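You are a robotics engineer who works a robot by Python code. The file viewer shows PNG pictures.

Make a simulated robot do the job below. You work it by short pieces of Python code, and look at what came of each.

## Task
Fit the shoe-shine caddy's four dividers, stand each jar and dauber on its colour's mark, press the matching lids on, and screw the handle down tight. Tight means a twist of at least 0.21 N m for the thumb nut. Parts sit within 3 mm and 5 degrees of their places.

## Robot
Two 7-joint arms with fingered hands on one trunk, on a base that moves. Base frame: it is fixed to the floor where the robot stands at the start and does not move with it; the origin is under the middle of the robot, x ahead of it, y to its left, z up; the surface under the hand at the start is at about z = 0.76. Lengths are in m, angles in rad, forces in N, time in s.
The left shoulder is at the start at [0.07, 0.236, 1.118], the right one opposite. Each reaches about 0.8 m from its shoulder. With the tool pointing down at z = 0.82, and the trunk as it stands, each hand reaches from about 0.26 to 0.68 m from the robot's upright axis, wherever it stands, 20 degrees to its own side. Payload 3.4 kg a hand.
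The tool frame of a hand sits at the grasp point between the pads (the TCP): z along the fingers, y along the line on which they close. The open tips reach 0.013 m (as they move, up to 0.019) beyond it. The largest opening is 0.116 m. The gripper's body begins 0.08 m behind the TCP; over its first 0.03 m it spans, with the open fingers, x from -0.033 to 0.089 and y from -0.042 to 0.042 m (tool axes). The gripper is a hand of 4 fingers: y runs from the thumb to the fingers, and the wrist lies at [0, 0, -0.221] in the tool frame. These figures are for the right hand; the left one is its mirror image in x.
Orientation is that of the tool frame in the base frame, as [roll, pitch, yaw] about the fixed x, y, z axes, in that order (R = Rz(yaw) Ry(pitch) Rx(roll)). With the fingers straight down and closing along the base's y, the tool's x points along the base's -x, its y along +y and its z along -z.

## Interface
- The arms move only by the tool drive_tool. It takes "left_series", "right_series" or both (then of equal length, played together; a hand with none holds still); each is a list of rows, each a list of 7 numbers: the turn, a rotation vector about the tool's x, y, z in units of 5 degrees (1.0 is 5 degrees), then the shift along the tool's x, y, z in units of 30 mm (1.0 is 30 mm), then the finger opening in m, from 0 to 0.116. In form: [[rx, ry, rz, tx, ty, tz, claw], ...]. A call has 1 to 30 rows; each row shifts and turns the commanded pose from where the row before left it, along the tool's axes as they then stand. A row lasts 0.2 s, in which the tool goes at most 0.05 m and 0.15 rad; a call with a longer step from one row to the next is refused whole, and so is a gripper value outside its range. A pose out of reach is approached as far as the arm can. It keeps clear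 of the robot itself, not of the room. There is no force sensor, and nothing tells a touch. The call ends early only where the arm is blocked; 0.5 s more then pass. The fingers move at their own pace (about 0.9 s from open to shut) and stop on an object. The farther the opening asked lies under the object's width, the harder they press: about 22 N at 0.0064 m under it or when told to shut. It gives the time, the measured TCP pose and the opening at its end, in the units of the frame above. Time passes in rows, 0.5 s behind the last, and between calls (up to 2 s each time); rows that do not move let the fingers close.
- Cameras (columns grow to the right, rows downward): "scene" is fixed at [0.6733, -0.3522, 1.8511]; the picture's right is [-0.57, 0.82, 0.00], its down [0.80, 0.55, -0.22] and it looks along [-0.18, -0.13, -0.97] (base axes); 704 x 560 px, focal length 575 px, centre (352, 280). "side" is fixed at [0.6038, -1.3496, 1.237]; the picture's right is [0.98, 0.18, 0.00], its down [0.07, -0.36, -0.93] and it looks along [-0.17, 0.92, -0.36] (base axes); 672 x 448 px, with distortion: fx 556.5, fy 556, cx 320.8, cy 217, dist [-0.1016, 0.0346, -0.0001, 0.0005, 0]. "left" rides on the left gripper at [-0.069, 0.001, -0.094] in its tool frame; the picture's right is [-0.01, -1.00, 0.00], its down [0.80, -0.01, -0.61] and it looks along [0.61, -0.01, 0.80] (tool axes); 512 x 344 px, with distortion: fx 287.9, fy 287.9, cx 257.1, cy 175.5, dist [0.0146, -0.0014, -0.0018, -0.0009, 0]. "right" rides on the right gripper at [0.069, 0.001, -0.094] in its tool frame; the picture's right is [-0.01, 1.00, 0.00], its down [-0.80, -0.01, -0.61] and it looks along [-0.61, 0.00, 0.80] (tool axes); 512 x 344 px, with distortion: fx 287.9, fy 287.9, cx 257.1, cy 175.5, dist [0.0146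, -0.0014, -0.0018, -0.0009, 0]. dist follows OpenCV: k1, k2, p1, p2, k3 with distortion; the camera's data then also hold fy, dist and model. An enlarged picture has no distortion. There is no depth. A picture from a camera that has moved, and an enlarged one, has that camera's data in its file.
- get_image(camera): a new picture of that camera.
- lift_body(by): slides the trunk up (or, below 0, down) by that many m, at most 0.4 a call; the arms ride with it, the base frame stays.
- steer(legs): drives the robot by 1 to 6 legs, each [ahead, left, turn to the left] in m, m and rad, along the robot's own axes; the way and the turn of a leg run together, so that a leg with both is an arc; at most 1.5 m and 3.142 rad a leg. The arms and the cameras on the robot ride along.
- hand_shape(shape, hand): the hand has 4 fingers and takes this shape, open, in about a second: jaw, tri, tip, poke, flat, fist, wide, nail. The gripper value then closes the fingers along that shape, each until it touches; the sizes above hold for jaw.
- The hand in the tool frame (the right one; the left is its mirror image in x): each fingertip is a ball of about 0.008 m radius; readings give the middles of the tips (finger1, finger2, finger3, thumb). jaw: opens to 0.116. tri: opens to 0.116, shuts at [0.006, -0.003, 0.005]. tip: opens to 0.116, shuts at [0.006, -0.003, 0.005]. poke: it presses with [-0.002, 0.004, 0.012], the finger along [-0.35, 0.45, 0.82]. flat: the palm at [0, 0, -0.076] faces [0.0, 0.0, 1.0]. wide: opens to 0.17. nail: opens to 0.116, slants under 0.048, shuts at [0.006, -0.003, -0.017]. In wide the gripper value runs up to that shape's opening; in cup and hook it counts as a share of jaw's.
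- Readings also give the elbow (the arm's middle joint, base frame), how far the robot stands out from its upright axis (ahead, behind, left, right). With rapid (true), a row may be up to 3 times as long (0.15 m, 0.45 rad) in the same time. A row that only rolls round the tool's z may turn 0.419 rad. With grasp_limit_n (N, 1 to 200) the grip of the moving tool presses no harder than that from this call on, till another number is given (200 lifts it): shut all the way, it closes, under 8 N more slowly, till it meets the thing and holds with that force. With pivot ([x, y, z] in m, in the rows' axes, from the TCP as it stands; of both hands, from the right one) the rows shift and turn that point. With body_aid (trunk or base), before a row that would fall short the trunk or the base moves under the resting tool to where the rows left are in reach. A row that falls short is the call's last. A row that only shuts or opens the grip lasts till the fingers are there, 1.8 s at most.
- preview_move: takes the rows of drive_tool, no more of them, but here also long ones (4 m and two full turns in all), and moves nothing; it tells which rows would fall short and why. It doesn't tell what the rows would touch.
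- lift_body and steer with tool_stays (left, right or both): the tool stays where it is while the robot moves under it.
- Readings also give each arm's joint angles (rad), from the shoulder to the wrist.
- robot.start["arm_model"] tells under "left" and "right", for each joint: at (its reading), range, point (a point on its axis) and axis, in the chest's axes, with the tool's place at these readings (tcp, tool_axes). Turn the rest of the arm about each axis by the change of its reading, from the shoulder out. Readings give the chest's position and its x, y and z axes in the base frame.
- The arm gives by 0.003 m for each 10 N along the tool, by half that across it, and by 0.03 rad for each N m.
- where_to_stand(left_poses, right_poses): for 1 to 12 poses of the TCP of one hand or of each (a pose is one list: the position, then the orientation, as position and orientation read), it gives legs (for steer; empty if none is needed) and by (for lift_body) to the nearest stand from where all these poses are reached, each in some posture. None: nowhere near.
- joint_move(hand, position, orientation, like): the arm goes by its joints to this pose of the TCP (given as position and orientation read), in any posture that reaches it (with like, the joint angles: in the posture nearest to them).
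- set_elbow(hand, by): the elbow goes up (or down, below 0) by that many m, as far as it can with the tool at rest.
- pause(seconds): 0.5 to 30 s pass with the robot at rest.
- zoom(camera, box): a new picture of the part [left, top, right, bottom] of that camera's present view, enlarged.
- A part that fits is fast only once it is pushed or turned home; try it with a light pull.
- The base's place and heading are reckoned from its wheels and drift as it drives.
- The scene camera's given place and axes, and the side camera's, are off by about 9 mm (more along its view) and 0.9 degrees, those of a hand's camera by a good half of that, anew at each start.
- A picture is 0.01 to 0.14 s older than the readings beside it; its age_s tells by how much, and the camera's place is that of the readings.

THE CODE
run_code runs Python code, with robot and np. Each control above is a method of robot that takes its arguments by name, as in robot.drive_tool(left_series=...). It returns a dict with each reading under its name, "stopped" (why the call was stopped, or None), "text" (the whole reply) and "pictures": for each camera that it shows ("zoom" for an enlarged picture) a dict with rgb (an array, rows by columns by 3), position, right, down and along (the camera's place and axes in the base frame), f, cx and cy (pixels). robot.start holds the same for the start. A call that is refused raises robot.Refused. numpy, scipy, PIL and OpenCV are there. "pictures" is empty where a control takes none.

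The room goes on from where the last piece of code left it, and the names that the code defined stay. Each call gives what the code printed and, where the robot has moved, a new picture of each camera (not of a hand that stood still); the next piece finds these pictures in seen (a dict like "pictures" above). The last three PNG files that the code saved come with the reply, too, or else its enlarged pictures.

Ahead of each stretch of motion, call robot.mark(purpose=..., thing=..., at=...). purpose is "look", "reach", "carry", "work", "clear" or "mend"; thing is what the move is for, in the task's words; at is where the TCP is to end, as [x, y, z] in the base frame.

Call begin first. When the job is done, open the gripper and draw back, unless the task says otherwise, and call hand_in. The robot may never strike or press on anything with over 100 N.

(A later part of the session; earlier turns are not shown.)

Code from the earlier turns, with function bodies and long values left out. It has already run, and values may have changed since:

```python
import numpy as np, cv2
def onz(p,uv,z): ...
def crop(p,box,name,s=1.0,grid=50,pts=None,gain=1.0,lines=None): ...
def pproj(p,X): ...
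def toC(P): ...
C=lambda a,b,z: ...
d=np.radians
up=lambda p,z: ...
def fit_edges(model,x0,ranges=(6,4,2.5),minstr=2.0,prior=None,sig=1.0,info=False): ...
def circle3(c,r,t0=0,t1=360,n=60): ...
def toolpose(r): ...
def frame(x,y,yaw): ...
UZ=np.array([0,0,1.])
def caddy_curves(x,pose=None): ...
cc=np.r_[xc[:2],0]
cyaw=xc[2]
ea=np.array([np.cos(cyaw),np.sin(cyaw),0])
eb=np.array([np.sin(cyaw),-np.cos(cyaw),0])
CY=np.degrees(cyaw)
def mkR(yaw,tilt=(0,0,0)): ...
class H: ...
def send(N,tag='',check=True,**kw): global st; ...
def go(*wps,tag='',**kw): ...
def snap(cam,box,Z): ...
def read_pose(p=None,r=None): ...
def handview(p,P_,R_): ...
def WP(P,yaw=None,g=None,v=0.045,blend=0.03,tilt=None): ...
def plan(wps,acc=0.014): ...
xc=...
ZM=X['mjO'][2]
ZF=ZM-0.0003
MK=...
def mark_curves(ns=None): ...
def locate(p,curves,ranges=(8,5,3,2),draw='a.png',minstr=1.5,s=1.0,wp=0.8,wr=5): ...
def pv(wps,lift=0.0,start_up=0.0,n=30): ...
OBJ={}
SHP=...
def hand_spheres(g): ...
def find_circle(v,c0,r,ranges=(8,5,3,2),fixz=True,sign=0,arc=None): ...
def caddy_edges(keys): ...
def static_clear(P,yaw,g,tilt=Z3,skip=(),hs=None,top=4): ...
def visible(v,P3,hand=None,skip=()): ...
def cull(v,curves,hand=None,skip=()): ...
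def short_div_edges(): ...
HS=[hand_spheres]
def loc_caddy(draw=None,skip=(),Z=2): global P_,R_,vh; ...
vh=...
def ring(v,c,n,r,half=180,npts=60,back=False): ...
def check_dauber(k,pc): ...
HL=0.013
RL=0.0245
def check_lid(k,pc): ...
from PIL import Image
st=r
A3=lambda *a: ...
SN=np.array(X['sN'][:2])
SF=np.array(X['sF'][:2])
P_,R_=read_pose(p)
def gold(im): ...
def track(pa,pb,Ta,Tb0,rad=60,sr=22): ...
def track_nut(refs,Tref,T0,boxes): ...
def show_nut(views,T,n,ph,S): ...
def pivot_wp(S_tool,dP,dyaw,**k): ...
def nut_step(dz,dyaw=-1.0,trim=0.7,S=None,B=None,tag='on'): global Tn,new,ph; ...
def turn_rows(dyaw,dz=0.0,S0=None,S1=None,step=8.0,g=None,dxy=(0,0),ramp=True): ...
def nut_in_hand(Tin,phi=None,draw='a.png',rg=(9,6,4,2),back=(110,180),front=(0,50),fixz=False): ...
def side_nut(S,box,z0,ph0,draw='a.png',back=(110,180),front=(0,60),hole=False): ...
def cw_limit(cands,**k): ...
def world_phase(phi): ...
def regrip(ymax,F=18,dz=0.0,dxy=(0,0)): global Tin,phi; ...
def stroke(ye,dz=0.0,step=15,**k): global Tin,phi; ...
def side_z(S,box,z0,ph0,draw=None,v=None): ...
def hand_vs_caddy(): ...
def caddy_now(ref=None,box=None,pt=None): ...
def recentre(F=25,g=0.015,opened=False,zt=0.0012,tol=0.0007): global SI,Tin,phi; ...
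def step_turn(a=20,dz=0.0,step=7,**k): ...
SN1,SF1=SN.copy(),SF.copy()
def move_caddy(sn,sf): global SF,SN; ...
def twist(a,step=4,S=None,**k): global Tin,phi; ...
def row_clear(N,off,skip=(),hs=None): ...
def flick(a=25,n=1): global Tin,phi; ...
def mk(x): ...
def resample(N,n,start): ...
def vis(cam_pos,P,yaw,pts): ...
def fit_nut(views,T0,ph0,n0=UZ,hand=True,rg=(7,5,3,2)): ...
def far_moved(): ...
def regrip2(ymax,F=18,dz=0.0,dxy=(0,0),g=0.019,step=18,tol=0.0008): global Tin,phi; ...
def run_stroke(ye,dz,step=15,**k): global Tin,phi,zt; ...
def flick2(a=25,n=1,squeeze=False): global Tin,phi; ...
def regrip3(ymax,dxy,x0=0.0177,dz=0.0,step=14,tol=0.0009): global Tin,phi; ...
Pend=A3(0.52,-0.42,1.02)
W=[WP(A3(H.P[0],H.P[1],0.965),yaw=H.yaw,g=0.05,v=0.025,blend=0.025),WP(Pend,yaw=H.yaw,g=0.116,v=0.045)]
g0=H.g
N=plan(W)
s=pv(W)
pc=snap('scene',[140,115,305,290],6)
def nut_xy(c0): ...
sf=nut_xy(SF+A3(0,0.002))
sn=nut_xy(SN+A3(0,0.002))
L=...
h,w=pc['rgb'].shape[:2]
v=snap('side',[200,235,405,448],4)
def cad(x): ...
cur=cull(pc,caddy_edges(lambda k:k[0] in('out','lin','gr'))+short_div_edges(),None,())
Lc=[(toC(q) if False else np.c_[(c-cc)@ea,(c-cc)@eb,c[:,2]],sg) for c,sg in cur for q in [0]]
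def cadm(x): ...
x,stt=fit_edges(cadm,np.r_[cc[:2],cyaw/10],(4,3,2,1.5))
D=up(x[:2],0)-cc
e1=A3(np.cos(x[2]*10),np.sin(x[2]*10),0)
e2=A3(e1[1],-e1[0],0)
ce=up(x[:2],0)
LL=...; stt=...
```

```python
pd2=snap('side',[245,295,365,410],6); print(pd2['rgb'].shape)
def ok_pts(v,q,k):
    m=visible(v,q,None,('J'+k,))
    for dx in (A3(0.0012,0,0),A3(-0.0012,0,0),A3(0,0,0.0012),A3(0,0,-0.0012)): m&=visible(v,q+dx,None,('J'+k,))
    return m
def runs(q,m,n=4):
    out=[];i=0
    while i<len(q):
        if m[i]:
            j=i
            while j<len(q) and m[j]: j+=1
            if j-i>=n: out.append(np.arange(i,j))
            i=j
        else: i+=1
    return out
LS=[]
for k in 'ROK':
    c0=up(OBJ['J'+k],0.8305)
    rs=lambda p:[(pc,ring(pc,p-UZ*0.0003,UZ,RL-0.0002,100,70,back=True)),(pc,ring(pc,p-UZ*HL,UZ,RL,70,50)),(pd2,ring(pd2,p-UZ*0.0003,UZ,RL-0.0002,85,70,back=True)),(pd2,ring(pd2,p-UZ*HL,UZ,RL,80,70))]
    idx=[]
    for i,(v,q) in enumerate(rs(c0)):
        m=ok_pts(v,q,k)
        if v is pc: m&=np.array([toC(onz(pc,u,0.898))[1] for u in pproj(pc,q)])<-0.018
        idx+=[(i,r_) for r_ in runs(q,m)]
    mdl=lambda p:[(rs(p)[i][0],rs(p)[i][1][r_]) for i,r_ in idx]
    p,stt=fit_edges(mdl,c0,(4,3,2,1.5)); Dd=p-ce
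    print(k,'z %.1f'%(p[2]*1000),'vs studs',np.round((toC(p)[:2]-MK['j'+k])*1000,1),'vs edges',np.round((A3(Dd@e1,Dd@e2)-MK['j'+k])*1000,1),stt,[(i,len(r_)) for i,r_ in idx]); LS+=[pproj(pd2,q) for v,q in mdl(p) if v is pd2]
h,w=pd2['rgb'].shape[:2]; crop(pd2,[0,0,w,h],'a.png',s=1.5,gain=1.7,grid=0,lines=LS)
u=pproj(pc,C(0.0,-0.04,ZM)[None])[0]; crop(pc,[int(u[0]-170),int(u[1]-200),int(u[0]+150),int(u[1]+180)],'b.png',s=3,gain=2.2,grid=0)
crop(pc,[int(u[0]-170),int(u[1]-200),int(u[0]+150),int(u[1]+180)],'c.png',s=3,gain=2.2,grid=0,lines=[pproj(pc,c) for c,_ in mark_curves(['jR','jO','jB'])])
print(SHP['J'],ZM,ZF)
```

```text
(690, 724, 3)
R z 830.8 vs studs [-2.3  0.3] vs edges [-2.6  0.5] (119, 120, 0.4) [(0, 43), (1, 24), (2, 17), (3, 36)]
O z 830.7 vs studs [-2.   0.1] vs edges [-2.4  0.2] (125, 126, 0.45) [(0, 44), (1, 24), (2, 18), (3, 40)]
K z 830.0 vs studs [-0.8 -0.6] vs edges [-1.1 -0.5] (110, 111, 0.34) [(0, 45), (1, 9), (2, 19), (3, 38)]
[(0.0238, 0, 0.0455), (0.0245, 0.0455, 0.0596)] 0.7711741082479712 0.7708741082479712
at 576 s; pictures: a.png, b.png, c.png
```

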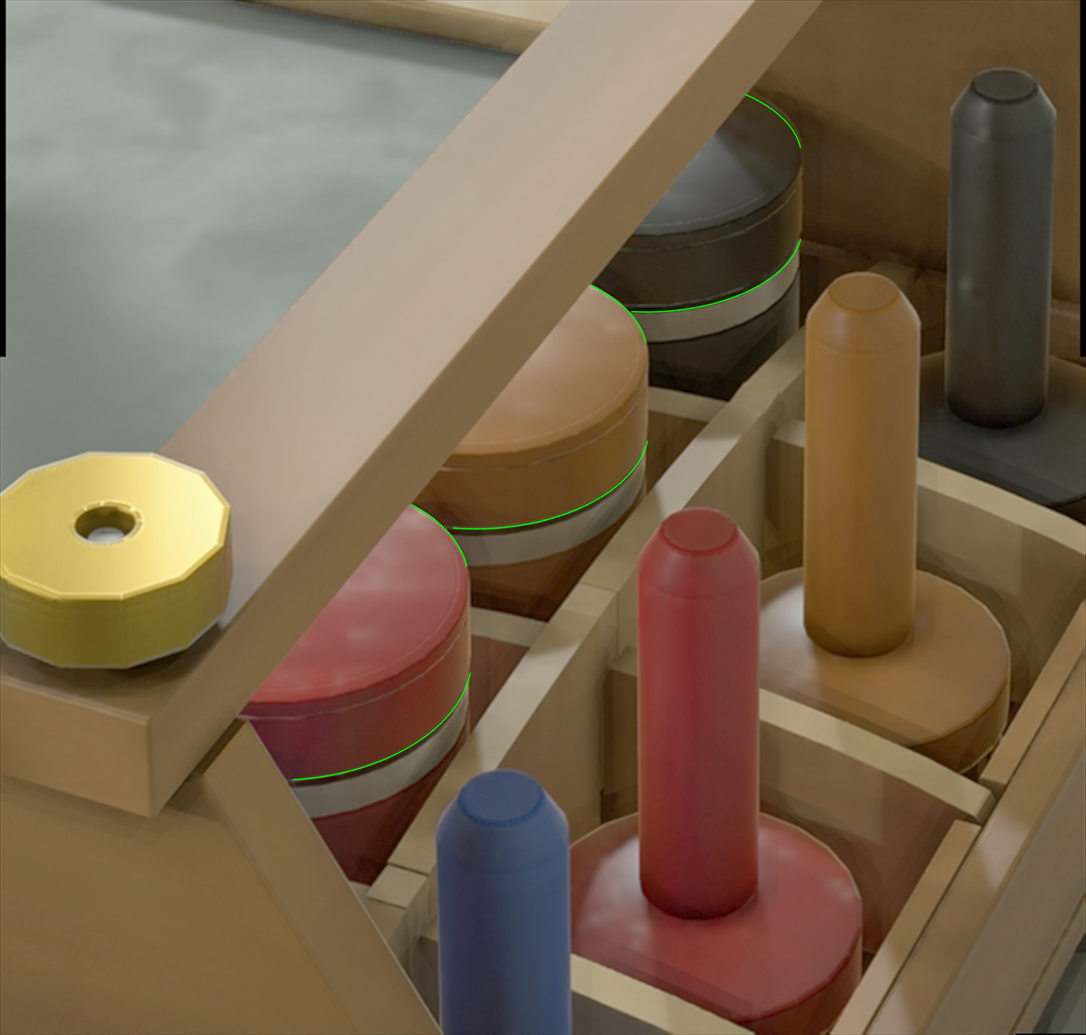

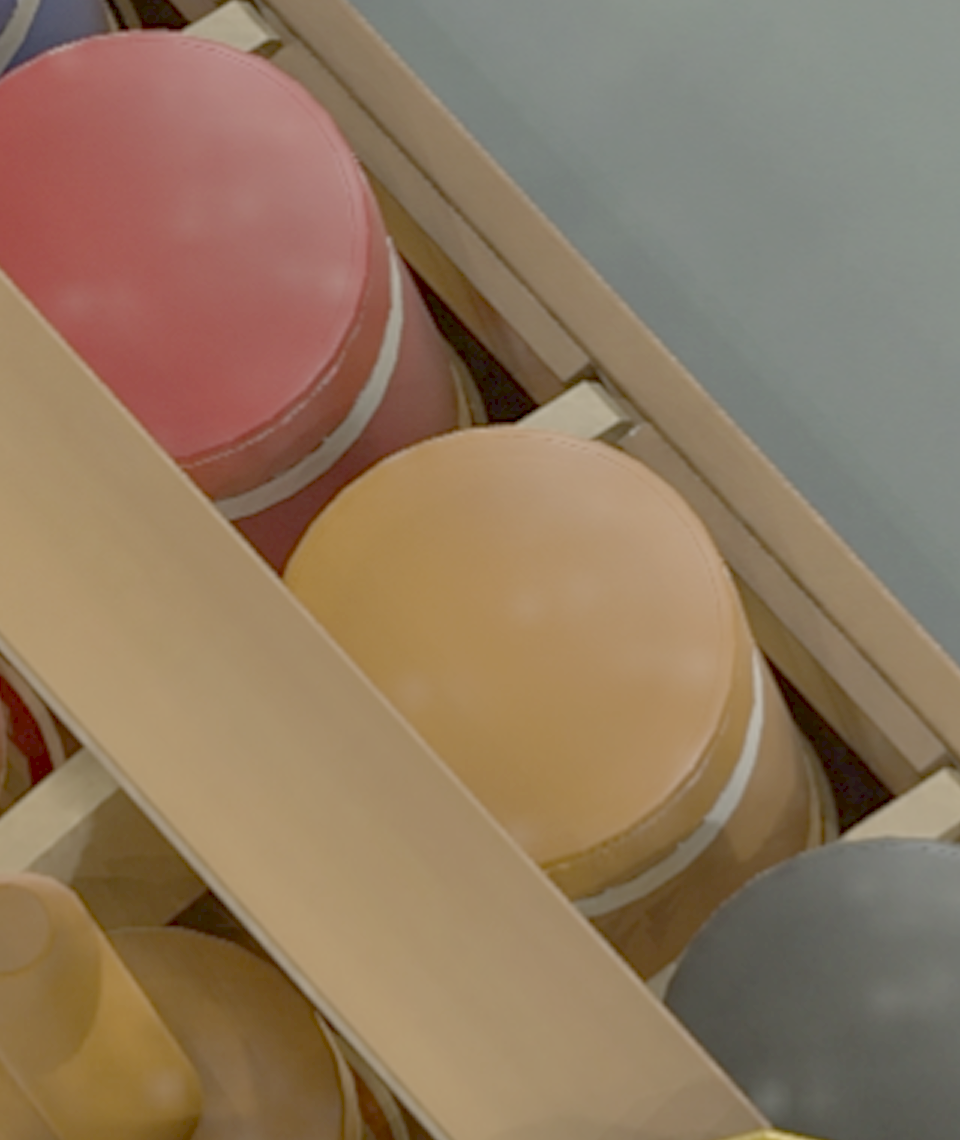

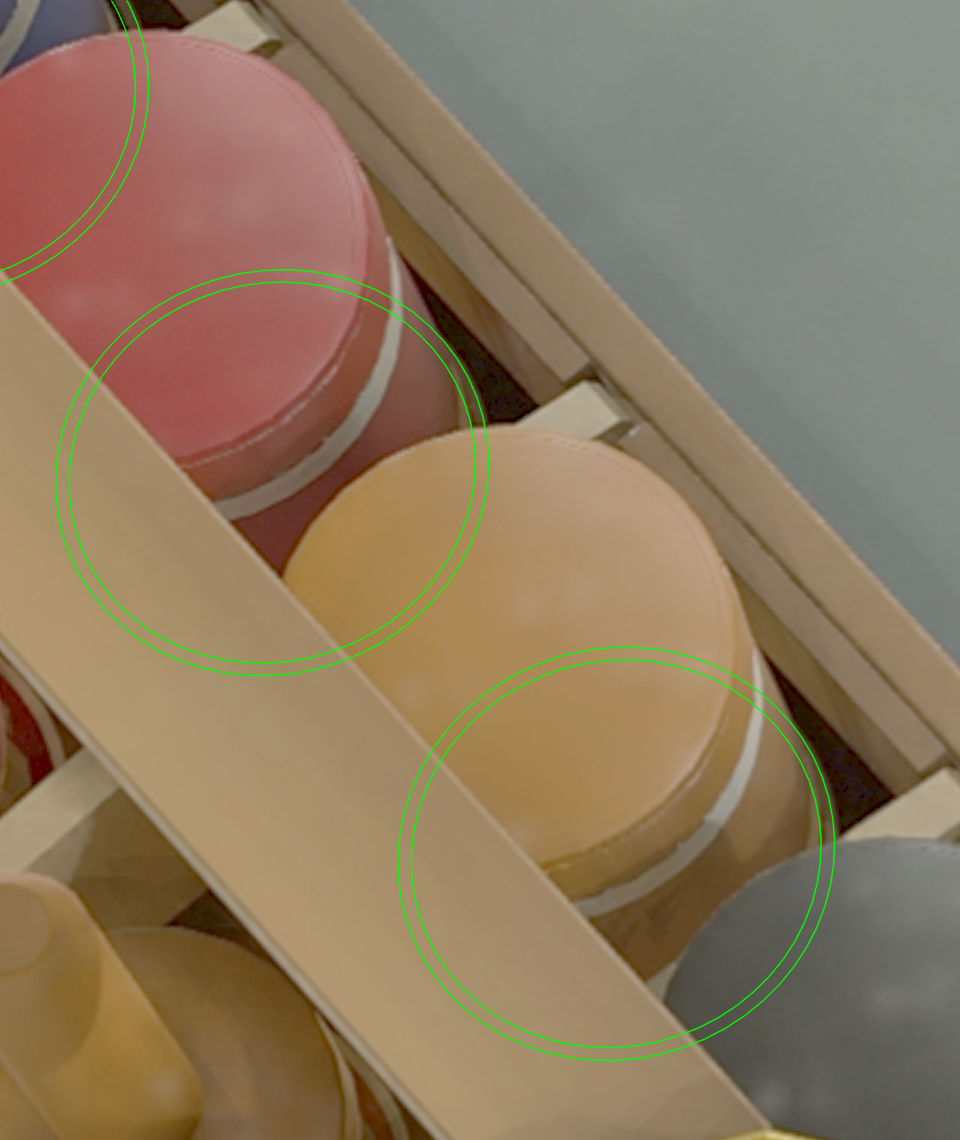

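```python
OBJ['nN']=up(SN,0.898)
yn=CY+90; Rn=mkR(yn); print(np.round(Rn.T@ea,3),np.round(Rn.T@eb,3))
cJ={k:toC(OBJ['J'+k])[:2] for k in 'BROK'}; print({k:np.round(v*1000,1) for k,v in cJ.items()})
for bb in (-0.049,-0.051):
  for zz in (0.8315,0.833):
    for aa in (-0.0345,-0.0325,-0.0305,-0.0285,-0.0265):
        print(bb,zz,aa,static_clear(C(aa,bb-0.019,zz),yn,0.044,top=4))
Pd=C(-0.0325,-0.0685,0.832); Ph=Pd+UZ*0.020
W=[WP(C(0.10,-0.072,0.975),yaw=190,g=0.06,blend=0.06),WP(Pd+UZ*0.085,yaw=yn,g=0.044,blend=0.04),WP(Ph,yaw=yn,g=0.044,v=0.02)]
N=plan(W); print(len(N),pv(W+[WP(Pd,yaw=yn)])); row_clear(N,A3(-0.001,0.001,0.002)); row_clear(N[:-4],A3(-0.001,0.001,0.002))
```

```text
[-0.  1.  0.] [-1. -0. -0.]
{'B': array([-90.6, -28. ]), 'R': array([-32.4, -29.8]), 'O': array([ 27.9, -30. ]), 'K': array([ 89.5, -30.6])}
-0.049 0.8315 -0.0345 JB -1.0, JR 1.4, JO 2.6, shortdiv 16.9
-0.049 0.8315 -0.0325 JB 0.4, JO 1.0, JR 3.0, shortdiv 16.8
-0.049 0.8315 -0.0305 JO -0.6, JR 1.6, JB 1.9, shortdiv 16.8
-0.049 0.8315 -0.0285 JO -2.1, JR -0.1, JB 3.5, shortdiv 16.8
-0.049 0.8315 -0.0265 JO -3.4, JR -1.7, JB 5.1, shortdiv 16.8
-0.049 0.833 -0.0345 JB -0.4, JR 1.4, JO 3.0, shortdiv 18.4
-0.049 0.833 -0.0325 JB 0.9, JO 1.5, JR 3.0, shortdiv 18.3
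-0.049 0.833 -0.0305 JO 0.0, JR 1.6, JB 2.4, shortdiv 18.3
-0.049 0.833 -0.0285 JO -1.4, JR -0.1, JB 3.9, shortdiv 18.3
-0.049 0.833 -0.0265 JO -2.6, JR -1.7, JB 5.5, shortdiv 18.3
-0.051 0.8315 -0.0345 JB 0.3, JR 2.5, JO 3.7, shortdiv 17.3
-0.051 0.8315 -0.0325 JB 1.7, JO 2.1, JR 4.1, shortdiv 17.3
-0.051 0.8315 -0.0305 JO 0.6, JR 2.7, JB 3.2, shortdiv 17.3
-0.051 0.8315 -0.0285 JO -0.8, JR 1.1, JB 4.7, shortdiv 17.3
-0.051 0.8315 -0.0265 JO -2.2, JR -0.4, JB 6.2, shortdiv 17.3
-0.051 0.833 -0.0345 JB 0.8, JR 2.5, JO 4.1, shortdiv 18.8
-0.051 0.833 -0.0325 JB 2.1, JO 2.6, JR 4.1, shortdiv 18.8
-0.051 0.833 -0.0305 JO 1.1, JR 2.7, JB 3.6, shortdiv 18.8
-0.051 0.833 -0.0285 JO -0.2, JR 1.1, JB 5.0, shortdiv 18.8
-0.051 0.833 -0.0265 JO -1.5, JR -0.4, JB 6.6, shortdiv 18.8
16 ok
min clearance 13.8 mm ('JR', array([  0.4126,  -0.8035,   0.852 , 166.6508]))
min clearance 34.3 mm ('handle', array([  0.416 ,  -0.7873,   0.9221, 169.563 ]))
at 576 s; pictures: scene, side
```

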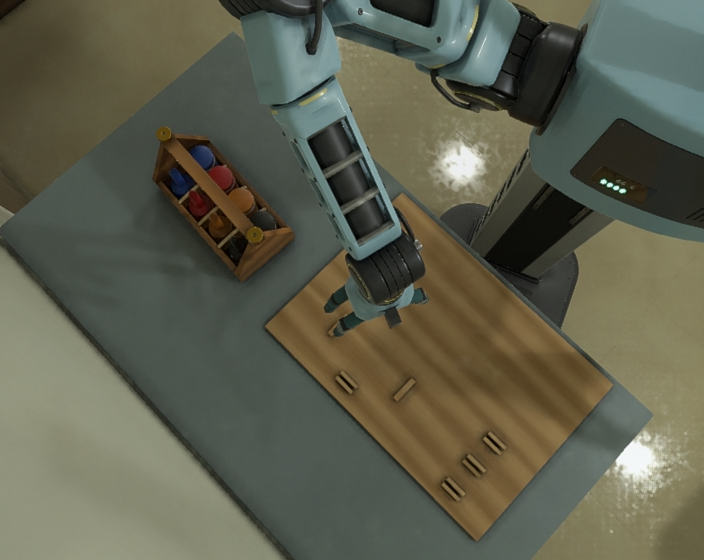

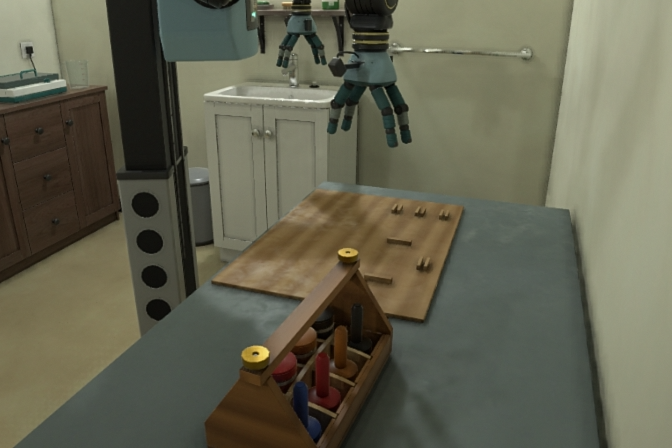

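```python
gN=0.042; Pd=C(-0.0322,-0.0700,0.833); Ph=Pd+UZ*0.018-A3(-0.0015,0.001,0.002)
robot.mark(purpose='mend',thing='red and brown jars',at=[float(v) for v in Pd])
W=[WP(C(0.10,-0.072,0.975),yaw=190,g=0.06,blend=0.06),WP(Ph+UZ*0.07,yaw=yn,g=gN,blend=0.04),WP(Ph,yaw=yn,g=gN,v=0.02)]
N=plan(W); assert row_clear(N,A3(-0.001,0.001,0.0))>0.006
send(N,'to jars'); print(st['right_position'],st['right_fingertips'])
loc_caddy(draw='a.png'); print(np.round(toC(P_)*1000,1))
```

```text
min clearance 9.4 mm ('JR', array([  0.4127,  -0.8039,   0.849 , 166.6508]))
to jars t=580.0 stopped None read-cmd mm [-3.   1.7  4.4] dyaw 0.14 tilt [-0.35 -0.09] w 0.0406 q [0.318, 1.913, -1.553, 1.637, -0.915, 0.426, 1.312]
[0.4097, -0.8022, 0.8534] [[0.0191, 0.0291, 0.0045], [-0.0191, 0.0289, 0.0045], [-0.0189, -0.0293, 0.0044], [0.02, -0.0292, 0.0051]]
locate (262, 268, 0.48) vs read mm [-0.2 -0.5 -0.5] | true-cmd mm [-3.2  0.7  4.1] dyaw 0.18 tilt [-0.41 -0.1 ]
[-32.9 -71.6 853.1]
at 580 s; pictures: scene, right, side, a.png
```

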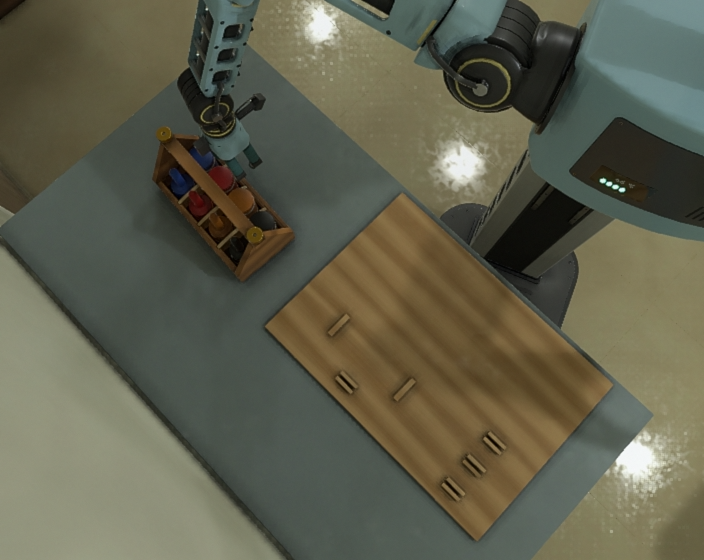

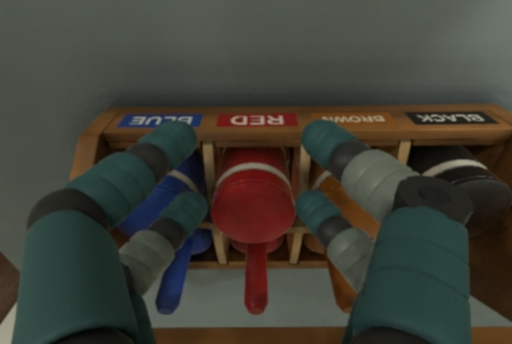

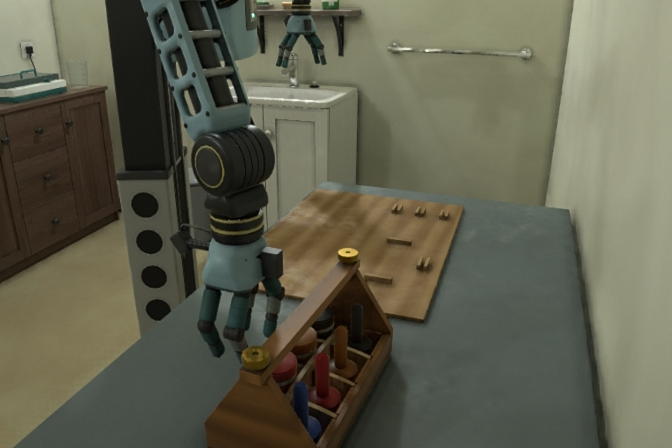

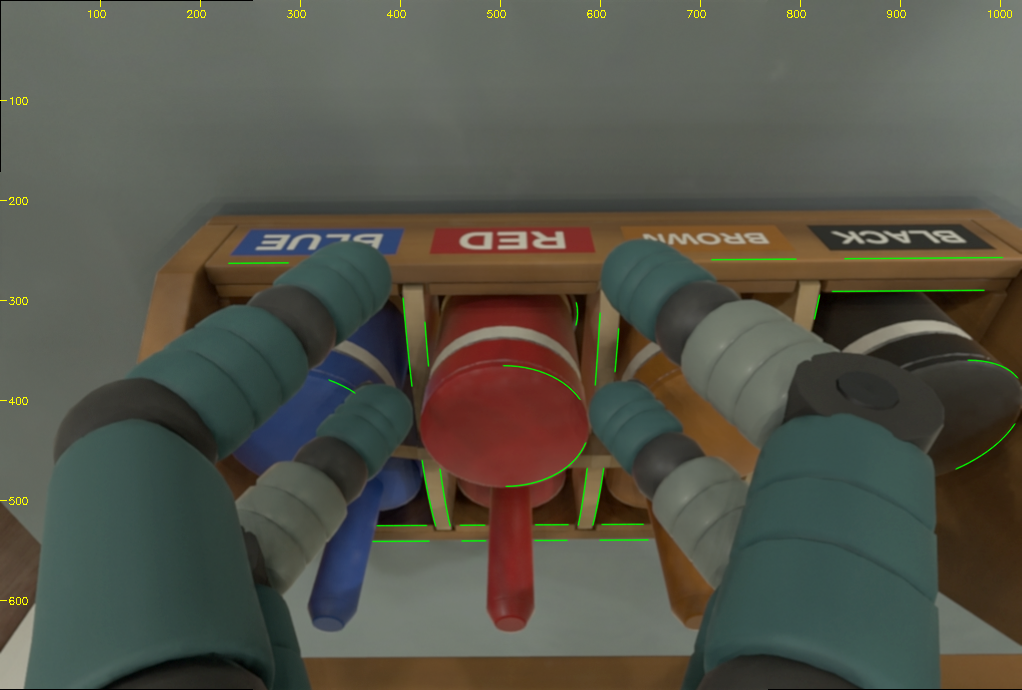

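```python
def close_check(ks='BROK',draw='a.png',Z=3):
    global P_,R_,vh
    ph_=snap('right',[0,60,512,344],Z); P0,R0=read_pose(ph_); v=handview(ph_,P0,R0)
    hand=(P0,R0,np.vstack([hand_spheres(st['right_gripper_width'])]))
    cur=cull(v,caddy_edges(lambda k:k[0] in('out','lin'))+short_div_edges(),hand,())
    P_,R_,vh=locate(ph_,cur,draw=None,ranges=(8,5,3,2)); hand=(P_,R_,hand[2]); LL=[pproj(vh,c[0]) for c in cur]; out={}
    for k in ks:
        c0=up(OBJ['J'+k],0.8305); rs=lambda p:[ring(vh,np.r_[p,0.8302],UZ,RL-0.0002,100,90,back=True),ring(vh,np.r_[p,0.8305-HL],UZ,RL,75,60)]
        idx=[]
        for i,q in enumerate(rs(c0[:2])):
            uv=pproj(vh,q); hh,ww=vh['rgb'].shape[:2]; m=(uv[:,0]>12)&(uv[:,0]<ww-12)&(uv[:,1]>12)&(uv[:,1]<hh-12)
            for dx in (0*UZ,ea*0.002,-ea*0.002,eb*0.002,-eb*0.002): m&=visible(vh,q+dx,hand,('J'+k,))
            idx+=[(i,r_) for r_ in runs(q,m)]
        if not idx: print(k,'hidden'); continue
        mdl=lambda p:[(vh,rs(p)[i][r_]) for i,r_ in idx]; p,stt=fit_edges(mdl,c0[:2],(14,9,5,3,2)); out[k]=p
        print(k,'off mark (a,b) mm',np.round((toC(up(p,0))[:2]-MK['j'+k])*1000,1),stt); LL+=[pproj(vh,q) for _,q in mdl(p)]
    print('TCP in caddy',np.round(toC(P_)*1000,1))
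    if draw: hh,ww=vh['rgb'].shape[:2]; crop(vh,[int(ww*0.2),int(hh*0.1),int(ww*0.8),int(hh*0.85)],draw,s=1.3,gain=1.8,grid=0,lines=LL)
    return out
o=close_check()
```

```text
locate (225, 235, 0.39) vs read mm [-0.4 -0.4 -0.2] | true-cmd mm [-3.4  0.8  4.4] dyaw 0.18 tilt [-0.4 -0.1]
B off mark (a,b) mm [-0.5  1.8] (8, 8, 0.07)
R off mark (a,b) mm [-2.3  0.8] (127, 130, 0.35)
O off mark (a,b) mm [-0.6 -2.7] (5, 5, 0.23)
K off mark (a,b) mm [-0.4 -0.1] (50, 50, 0.18)
TCP in caddy [-32.8 -71.8 853.4]
at 580 s; pictures: a.png
```

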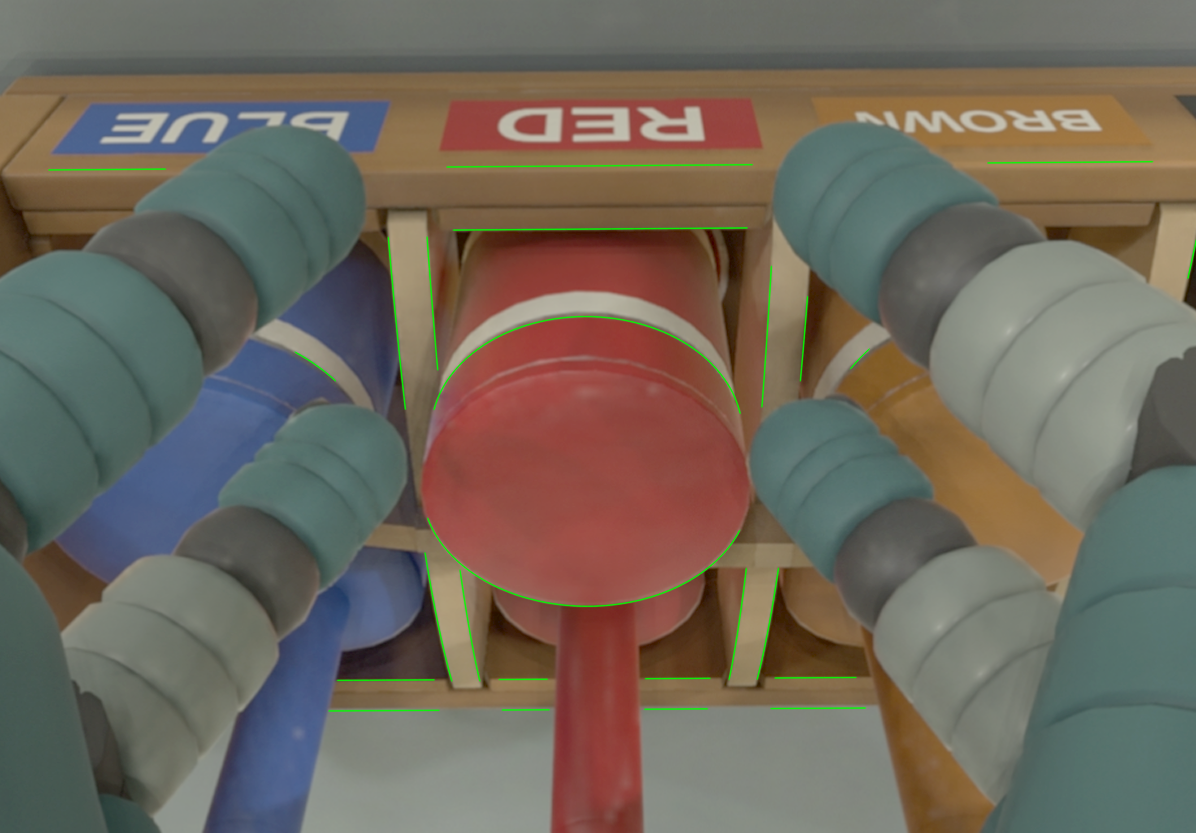

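```python
Pd=C(-0.0320,-0.0702,0.8330); print(static_clear(Pd,yn,gN))
go(WP(H.P+(Pd-P_),v=0.008),tag='down'); print(st['right_position'],st['right_fingertips'])
o=close_check('RK')
print(static_clear(P_,yn,st['right_gripper_width']))
```

```text
JO 3.0, JR 3.2, JB 3.2, shortdiv 18.8
down t=581.0 stopped None read-cmd mm [-3.5  2.6  4.5] dyaw 0.08 tilt [-0.35 -0.09] w 0.0406 q [0.304, 1.845, -1.557, 1.587, -0.918, 0.403, 1.319]
[0.4109, -0.8008, 0.8331] [[0.0191, 0.0291, 0.0045], [-0.0191, 0.0289, 0.0045], [-0.0189, -0.0293, 0.0044], [0.02, -0.0292, 0.0051]]
locate (191, 199, 0.45) vs read mm [ 0.   0.4 -1. ] | true-cmd mm [-3.3  2.2  4.1] dyaw 0.13 tilt [-0.33 -0.06]
R off mark (a,b) mm [-2.1  0.8] (116, 129, 0.39)
K off mark (a,b) mm [-0.1 -0.1] (34, 34, 0.17)
TCP in caddy [-30.6 -70.4 832.7]
JR 1.7, JO 2.4, JB 4.7, shortdiv 18.5
at 581 s; pictures: scene, right, side, a.png
```

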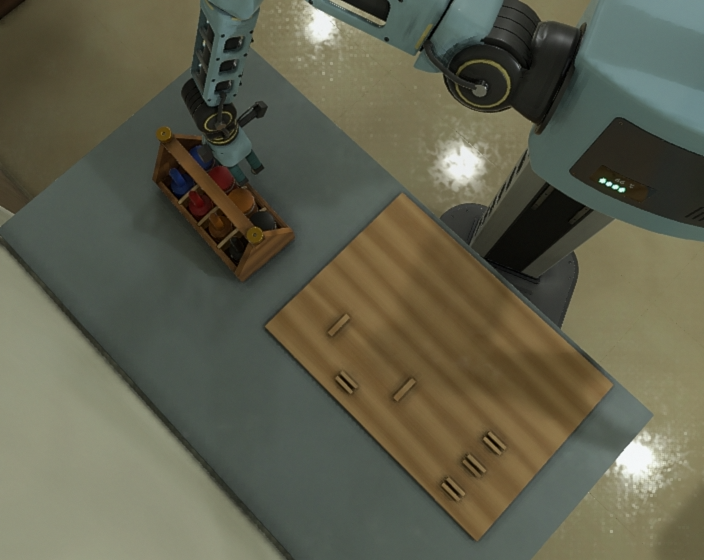

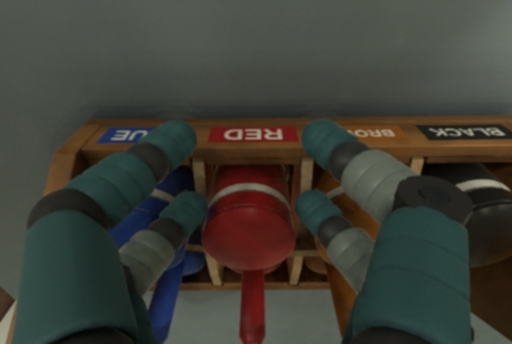

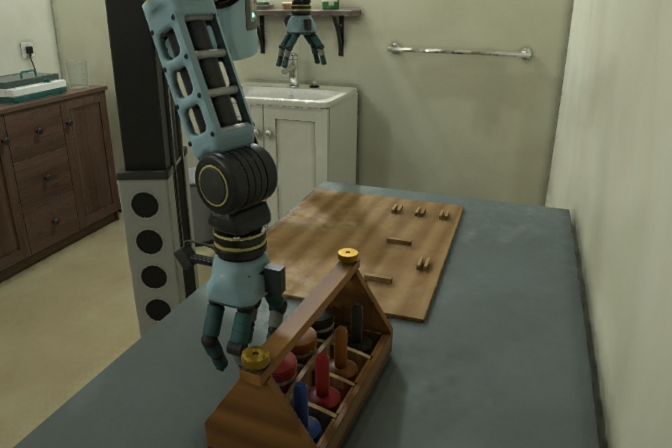

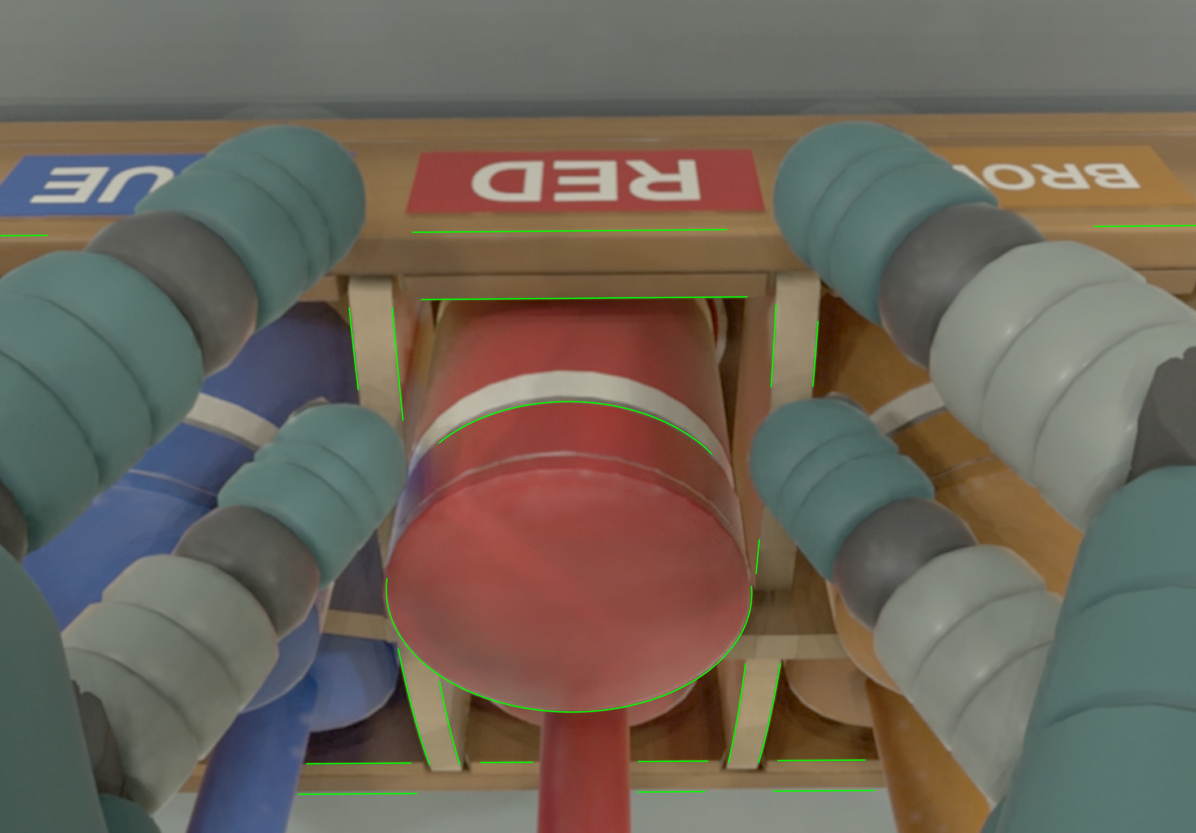

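```python
P1=H.P+ea*0.0027; P2=P1+ea*0.0028-eb*0.0008
N=np.array([np.r_[p,H.yaw,H.tilt,gN] for p in (H.P+ea*0.0014,P1,P1+(P2-P1)/3,P1+(P2-P1)*2/3,P2)])
send(N,'push'); print(st['right_position'],st['right_fingertips'])
o=close_check('RK')
pc2=snap('scene',[185,150,290,240],6); h,w=pc2['rgb'].shape[:2]; crop(pc2,[0,0,w,h],'b.png',s=1.4,gain=1.6,grid=0,lines=[pproj(pc2,circle3(C(*MK['j'+k],0.8302),RL-0.0002,n=60)) for k in 'RO'])
```

```text
push t=582.3 stopped None read-cmd mm [-3.1  1.3  4.4] dyaw 0.08 tilt [-0.35 -0.09] w 0.0408 q [0.286, 1.848, -1.539, 1.604, -0.944, 0.394, 1.353]
[0.4118, -0.7966, 0.833] [[0.0191, 0.0291, 0.0045], [-0.0191, 0.0289, 0.0045], [-0.0189, -0.0293, 0.0044], [0.02, -0.0292, 0.0051]]
locate (192, 201, 0.41) vs read mm [ 0.3  0.  -0.5] | true-cmd mm [-2.7  0.7  4.3] dyaw 0.13 tilt [-0.36 -0.12]
R off mark (a,b) mm [-2.2  0.7] (125, 128, 0.42)
K off mark (a,b) mm [-0. -0.] (35, 35, 0.26)
TCP in caddy [-26.4 -70.3 832.9]
at 582 s; pictures: scene, right, side, a.png, b.png
```

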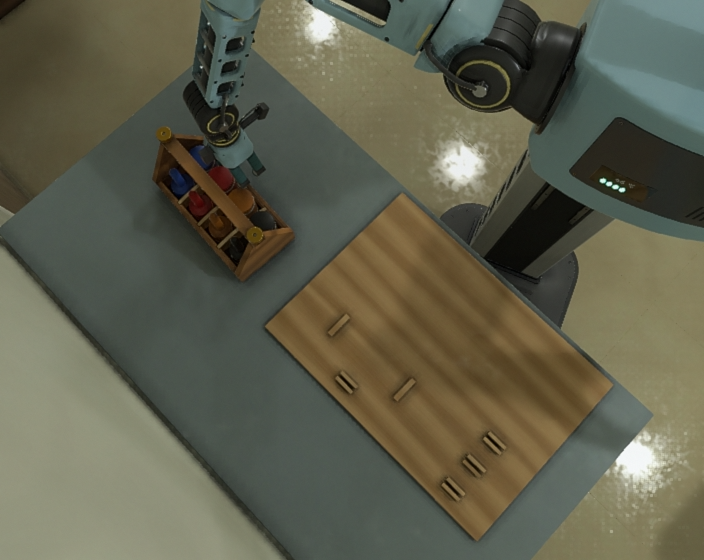

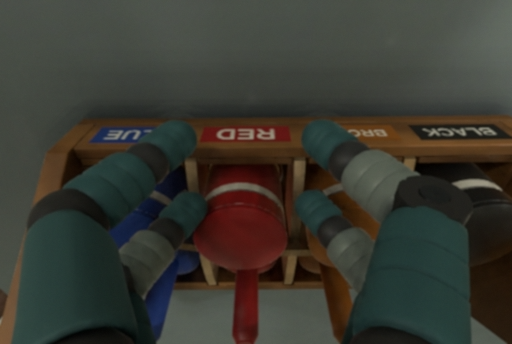

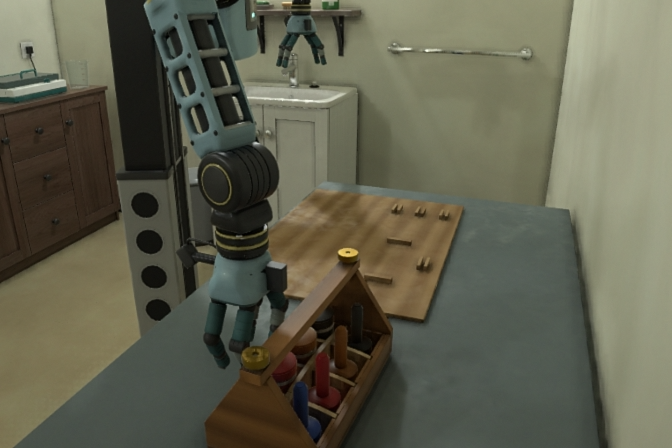

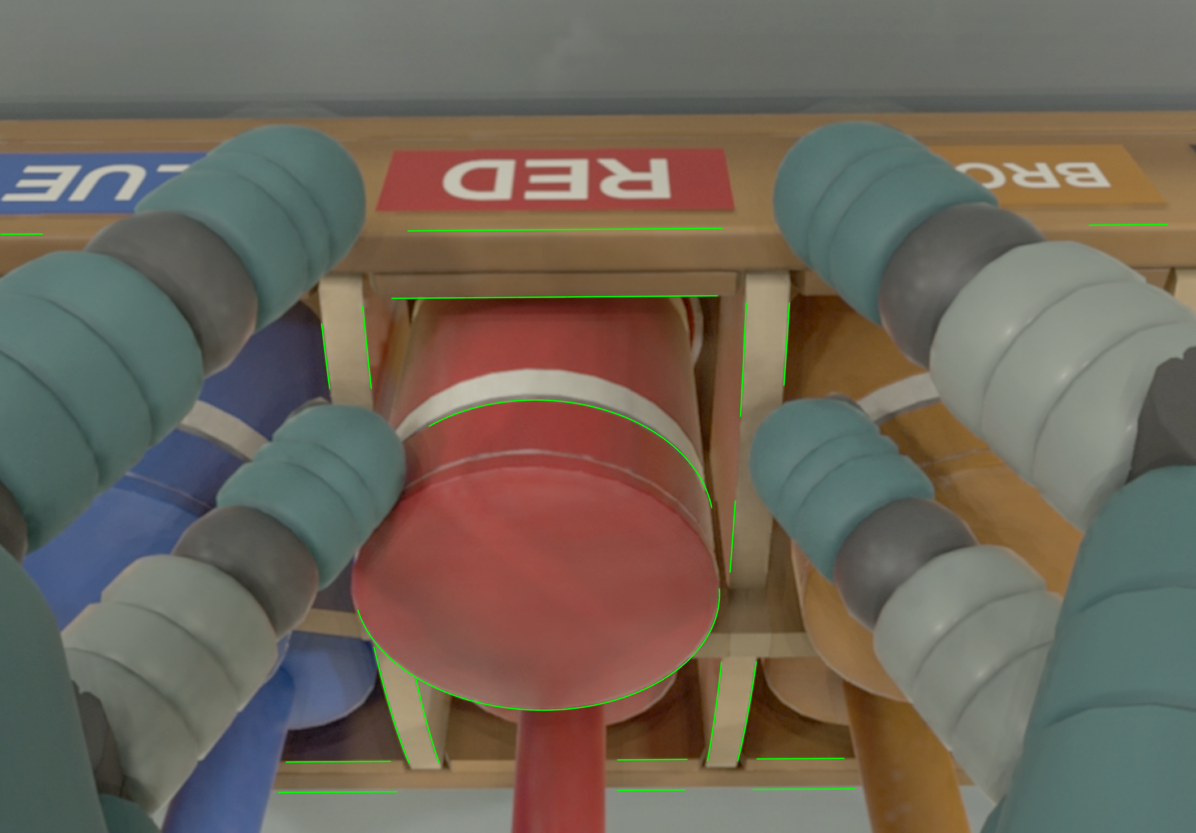

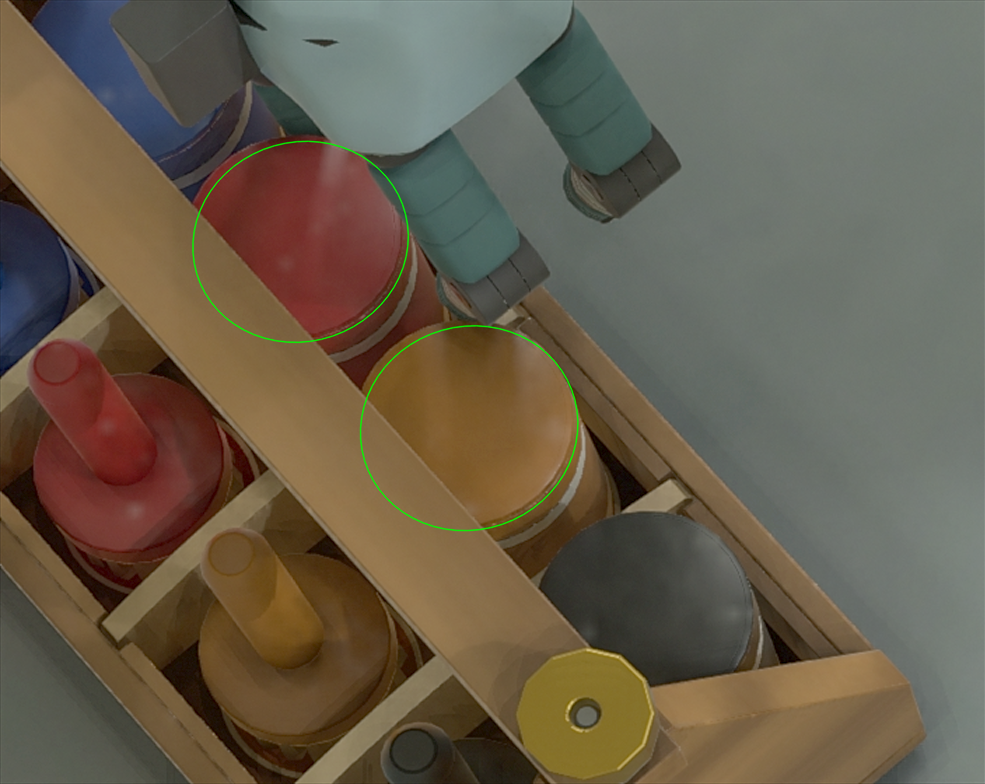

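```python
def scene_lids(ks,pcx,draw=None):
    Pr,Rr=toolpose(st); hand=(Pr,Rr,hand_spheres(st['right_gripper_width'])); LL=[]; out={}
    for k in ks:
        c0=up(OBJ['J'+k],0.8305); rs=lambda p:[ring(pcx,np.r_[p,0.8302],UZ,RL-0.0002,100,70,back=True),ring(pcx,np.r_[p,0.8305-HL],UZ,RL,70,50)]; idx=[]
        for i,q in enumerate(rs(c0[:2])):
            m=np.array([toC(onz(pcx,u,0.898))[1] for u in pproj(pcx,q)])<-0.018
            for dx in (0*UZ,ea*0.003,-ea*0.003,eb*0.003,-eb*0.003): m&=visible(pcx,q+dx,hand,('J'+k,))
            idx+=[(i,r_) for r_ in runs(q,m)]
        mdl=lambda p:[(pcx,rs(p)[i][r_]) for i,r_ in idx]; p,stt=fit_edges(mdl,c0[:2],(7,4,2,1.5)); out[k]=p
        print(k,'off mark (a,b) mm',np.round((toC(up(p,0))[:2]-MK['j'+k])*1000,1),stt); LL+=[pproj(pcx,q) for _,q in mdl(p)]
    if draw: h,w=pcx['rgb'].shape[:2]; crop(pcx,[0,0,w,h],draw,s=1.4,gain=1.6,grid=0,lines=LL)
    return out
o2=scene_lids('RO',pc2,'b.png')
```

```text
R off mark (a,b) mm [-2.1  0.7] (30, 30, 0.36)
O off mark (a,b) mm [-2.1 -0.1] (50, 50, 0.22)
at 582 s; pictures: b.png
```

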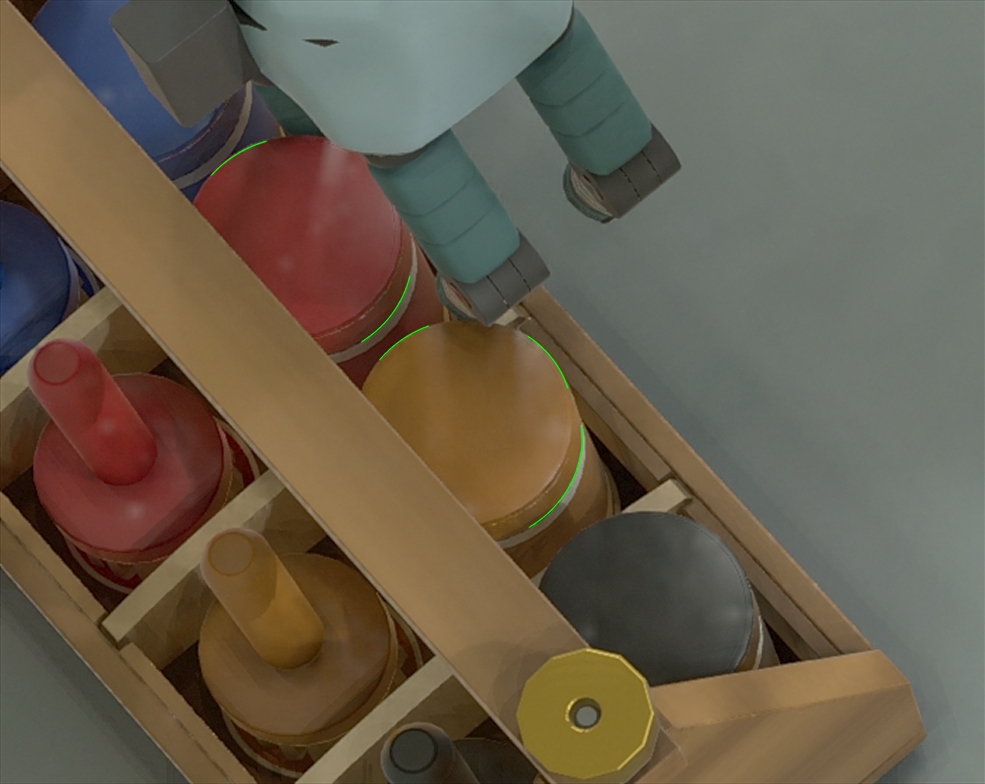

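```python
P2=H.P+ea*0.0028-eb*0.0006
send(np.array([np.r_[H.P+(P2-H.P)*u,H.yaw,H.tilt,gN] for u in (1/3,2/3,1)]),'push'); print(st['right_position'],st['right_fingertips'])
o=close_check('RK')
pc2=snap('scene',[185,150,290,240],6); o2=scene_lids('RO',pc2,'b.png')
```

```text
push t=583.3 stopped None read-cmd mm [-4.1  1.1  4.4] dyaw 0.08 tilt [-0.35 -0.09] w 0.0409 q [0.276, 1.852, -1.531, 1.618, -0.958, 0.387, 1.37]
[0.4109, -0.7939, 0.833] [[0.0191, 0.0291, 0.0045], [-0.0191, 0.0289, 0.0045], [-0.0185, -0.0298, 0.0048], [0.02, -0.0292, 0.0051]]
locate (198, 205, 0.41) vs read mm [ 0.5 -0.3 -0.3] | true-cmd mm [-3.6  1.   4.3] dyaw 0.14 tilt [-0.38 -0.1 ]
R off mark (a,b) mm [-1.9  0.8] (121, 123, 0.41)
K off mark (a,b) mm [-0.3 -0.1] (33, 33, 0.28)
TCP in caddy [-23.5 -71.8 832.9]
R off mark (a,b) mm [-1.9  0.5] (32, 32, 0.46)
O off mark (a,b) mm [-1.5  0.1] (50, 50, 0.27)
at 583 s; pictures: scene, right, side, a.png, b.png
```

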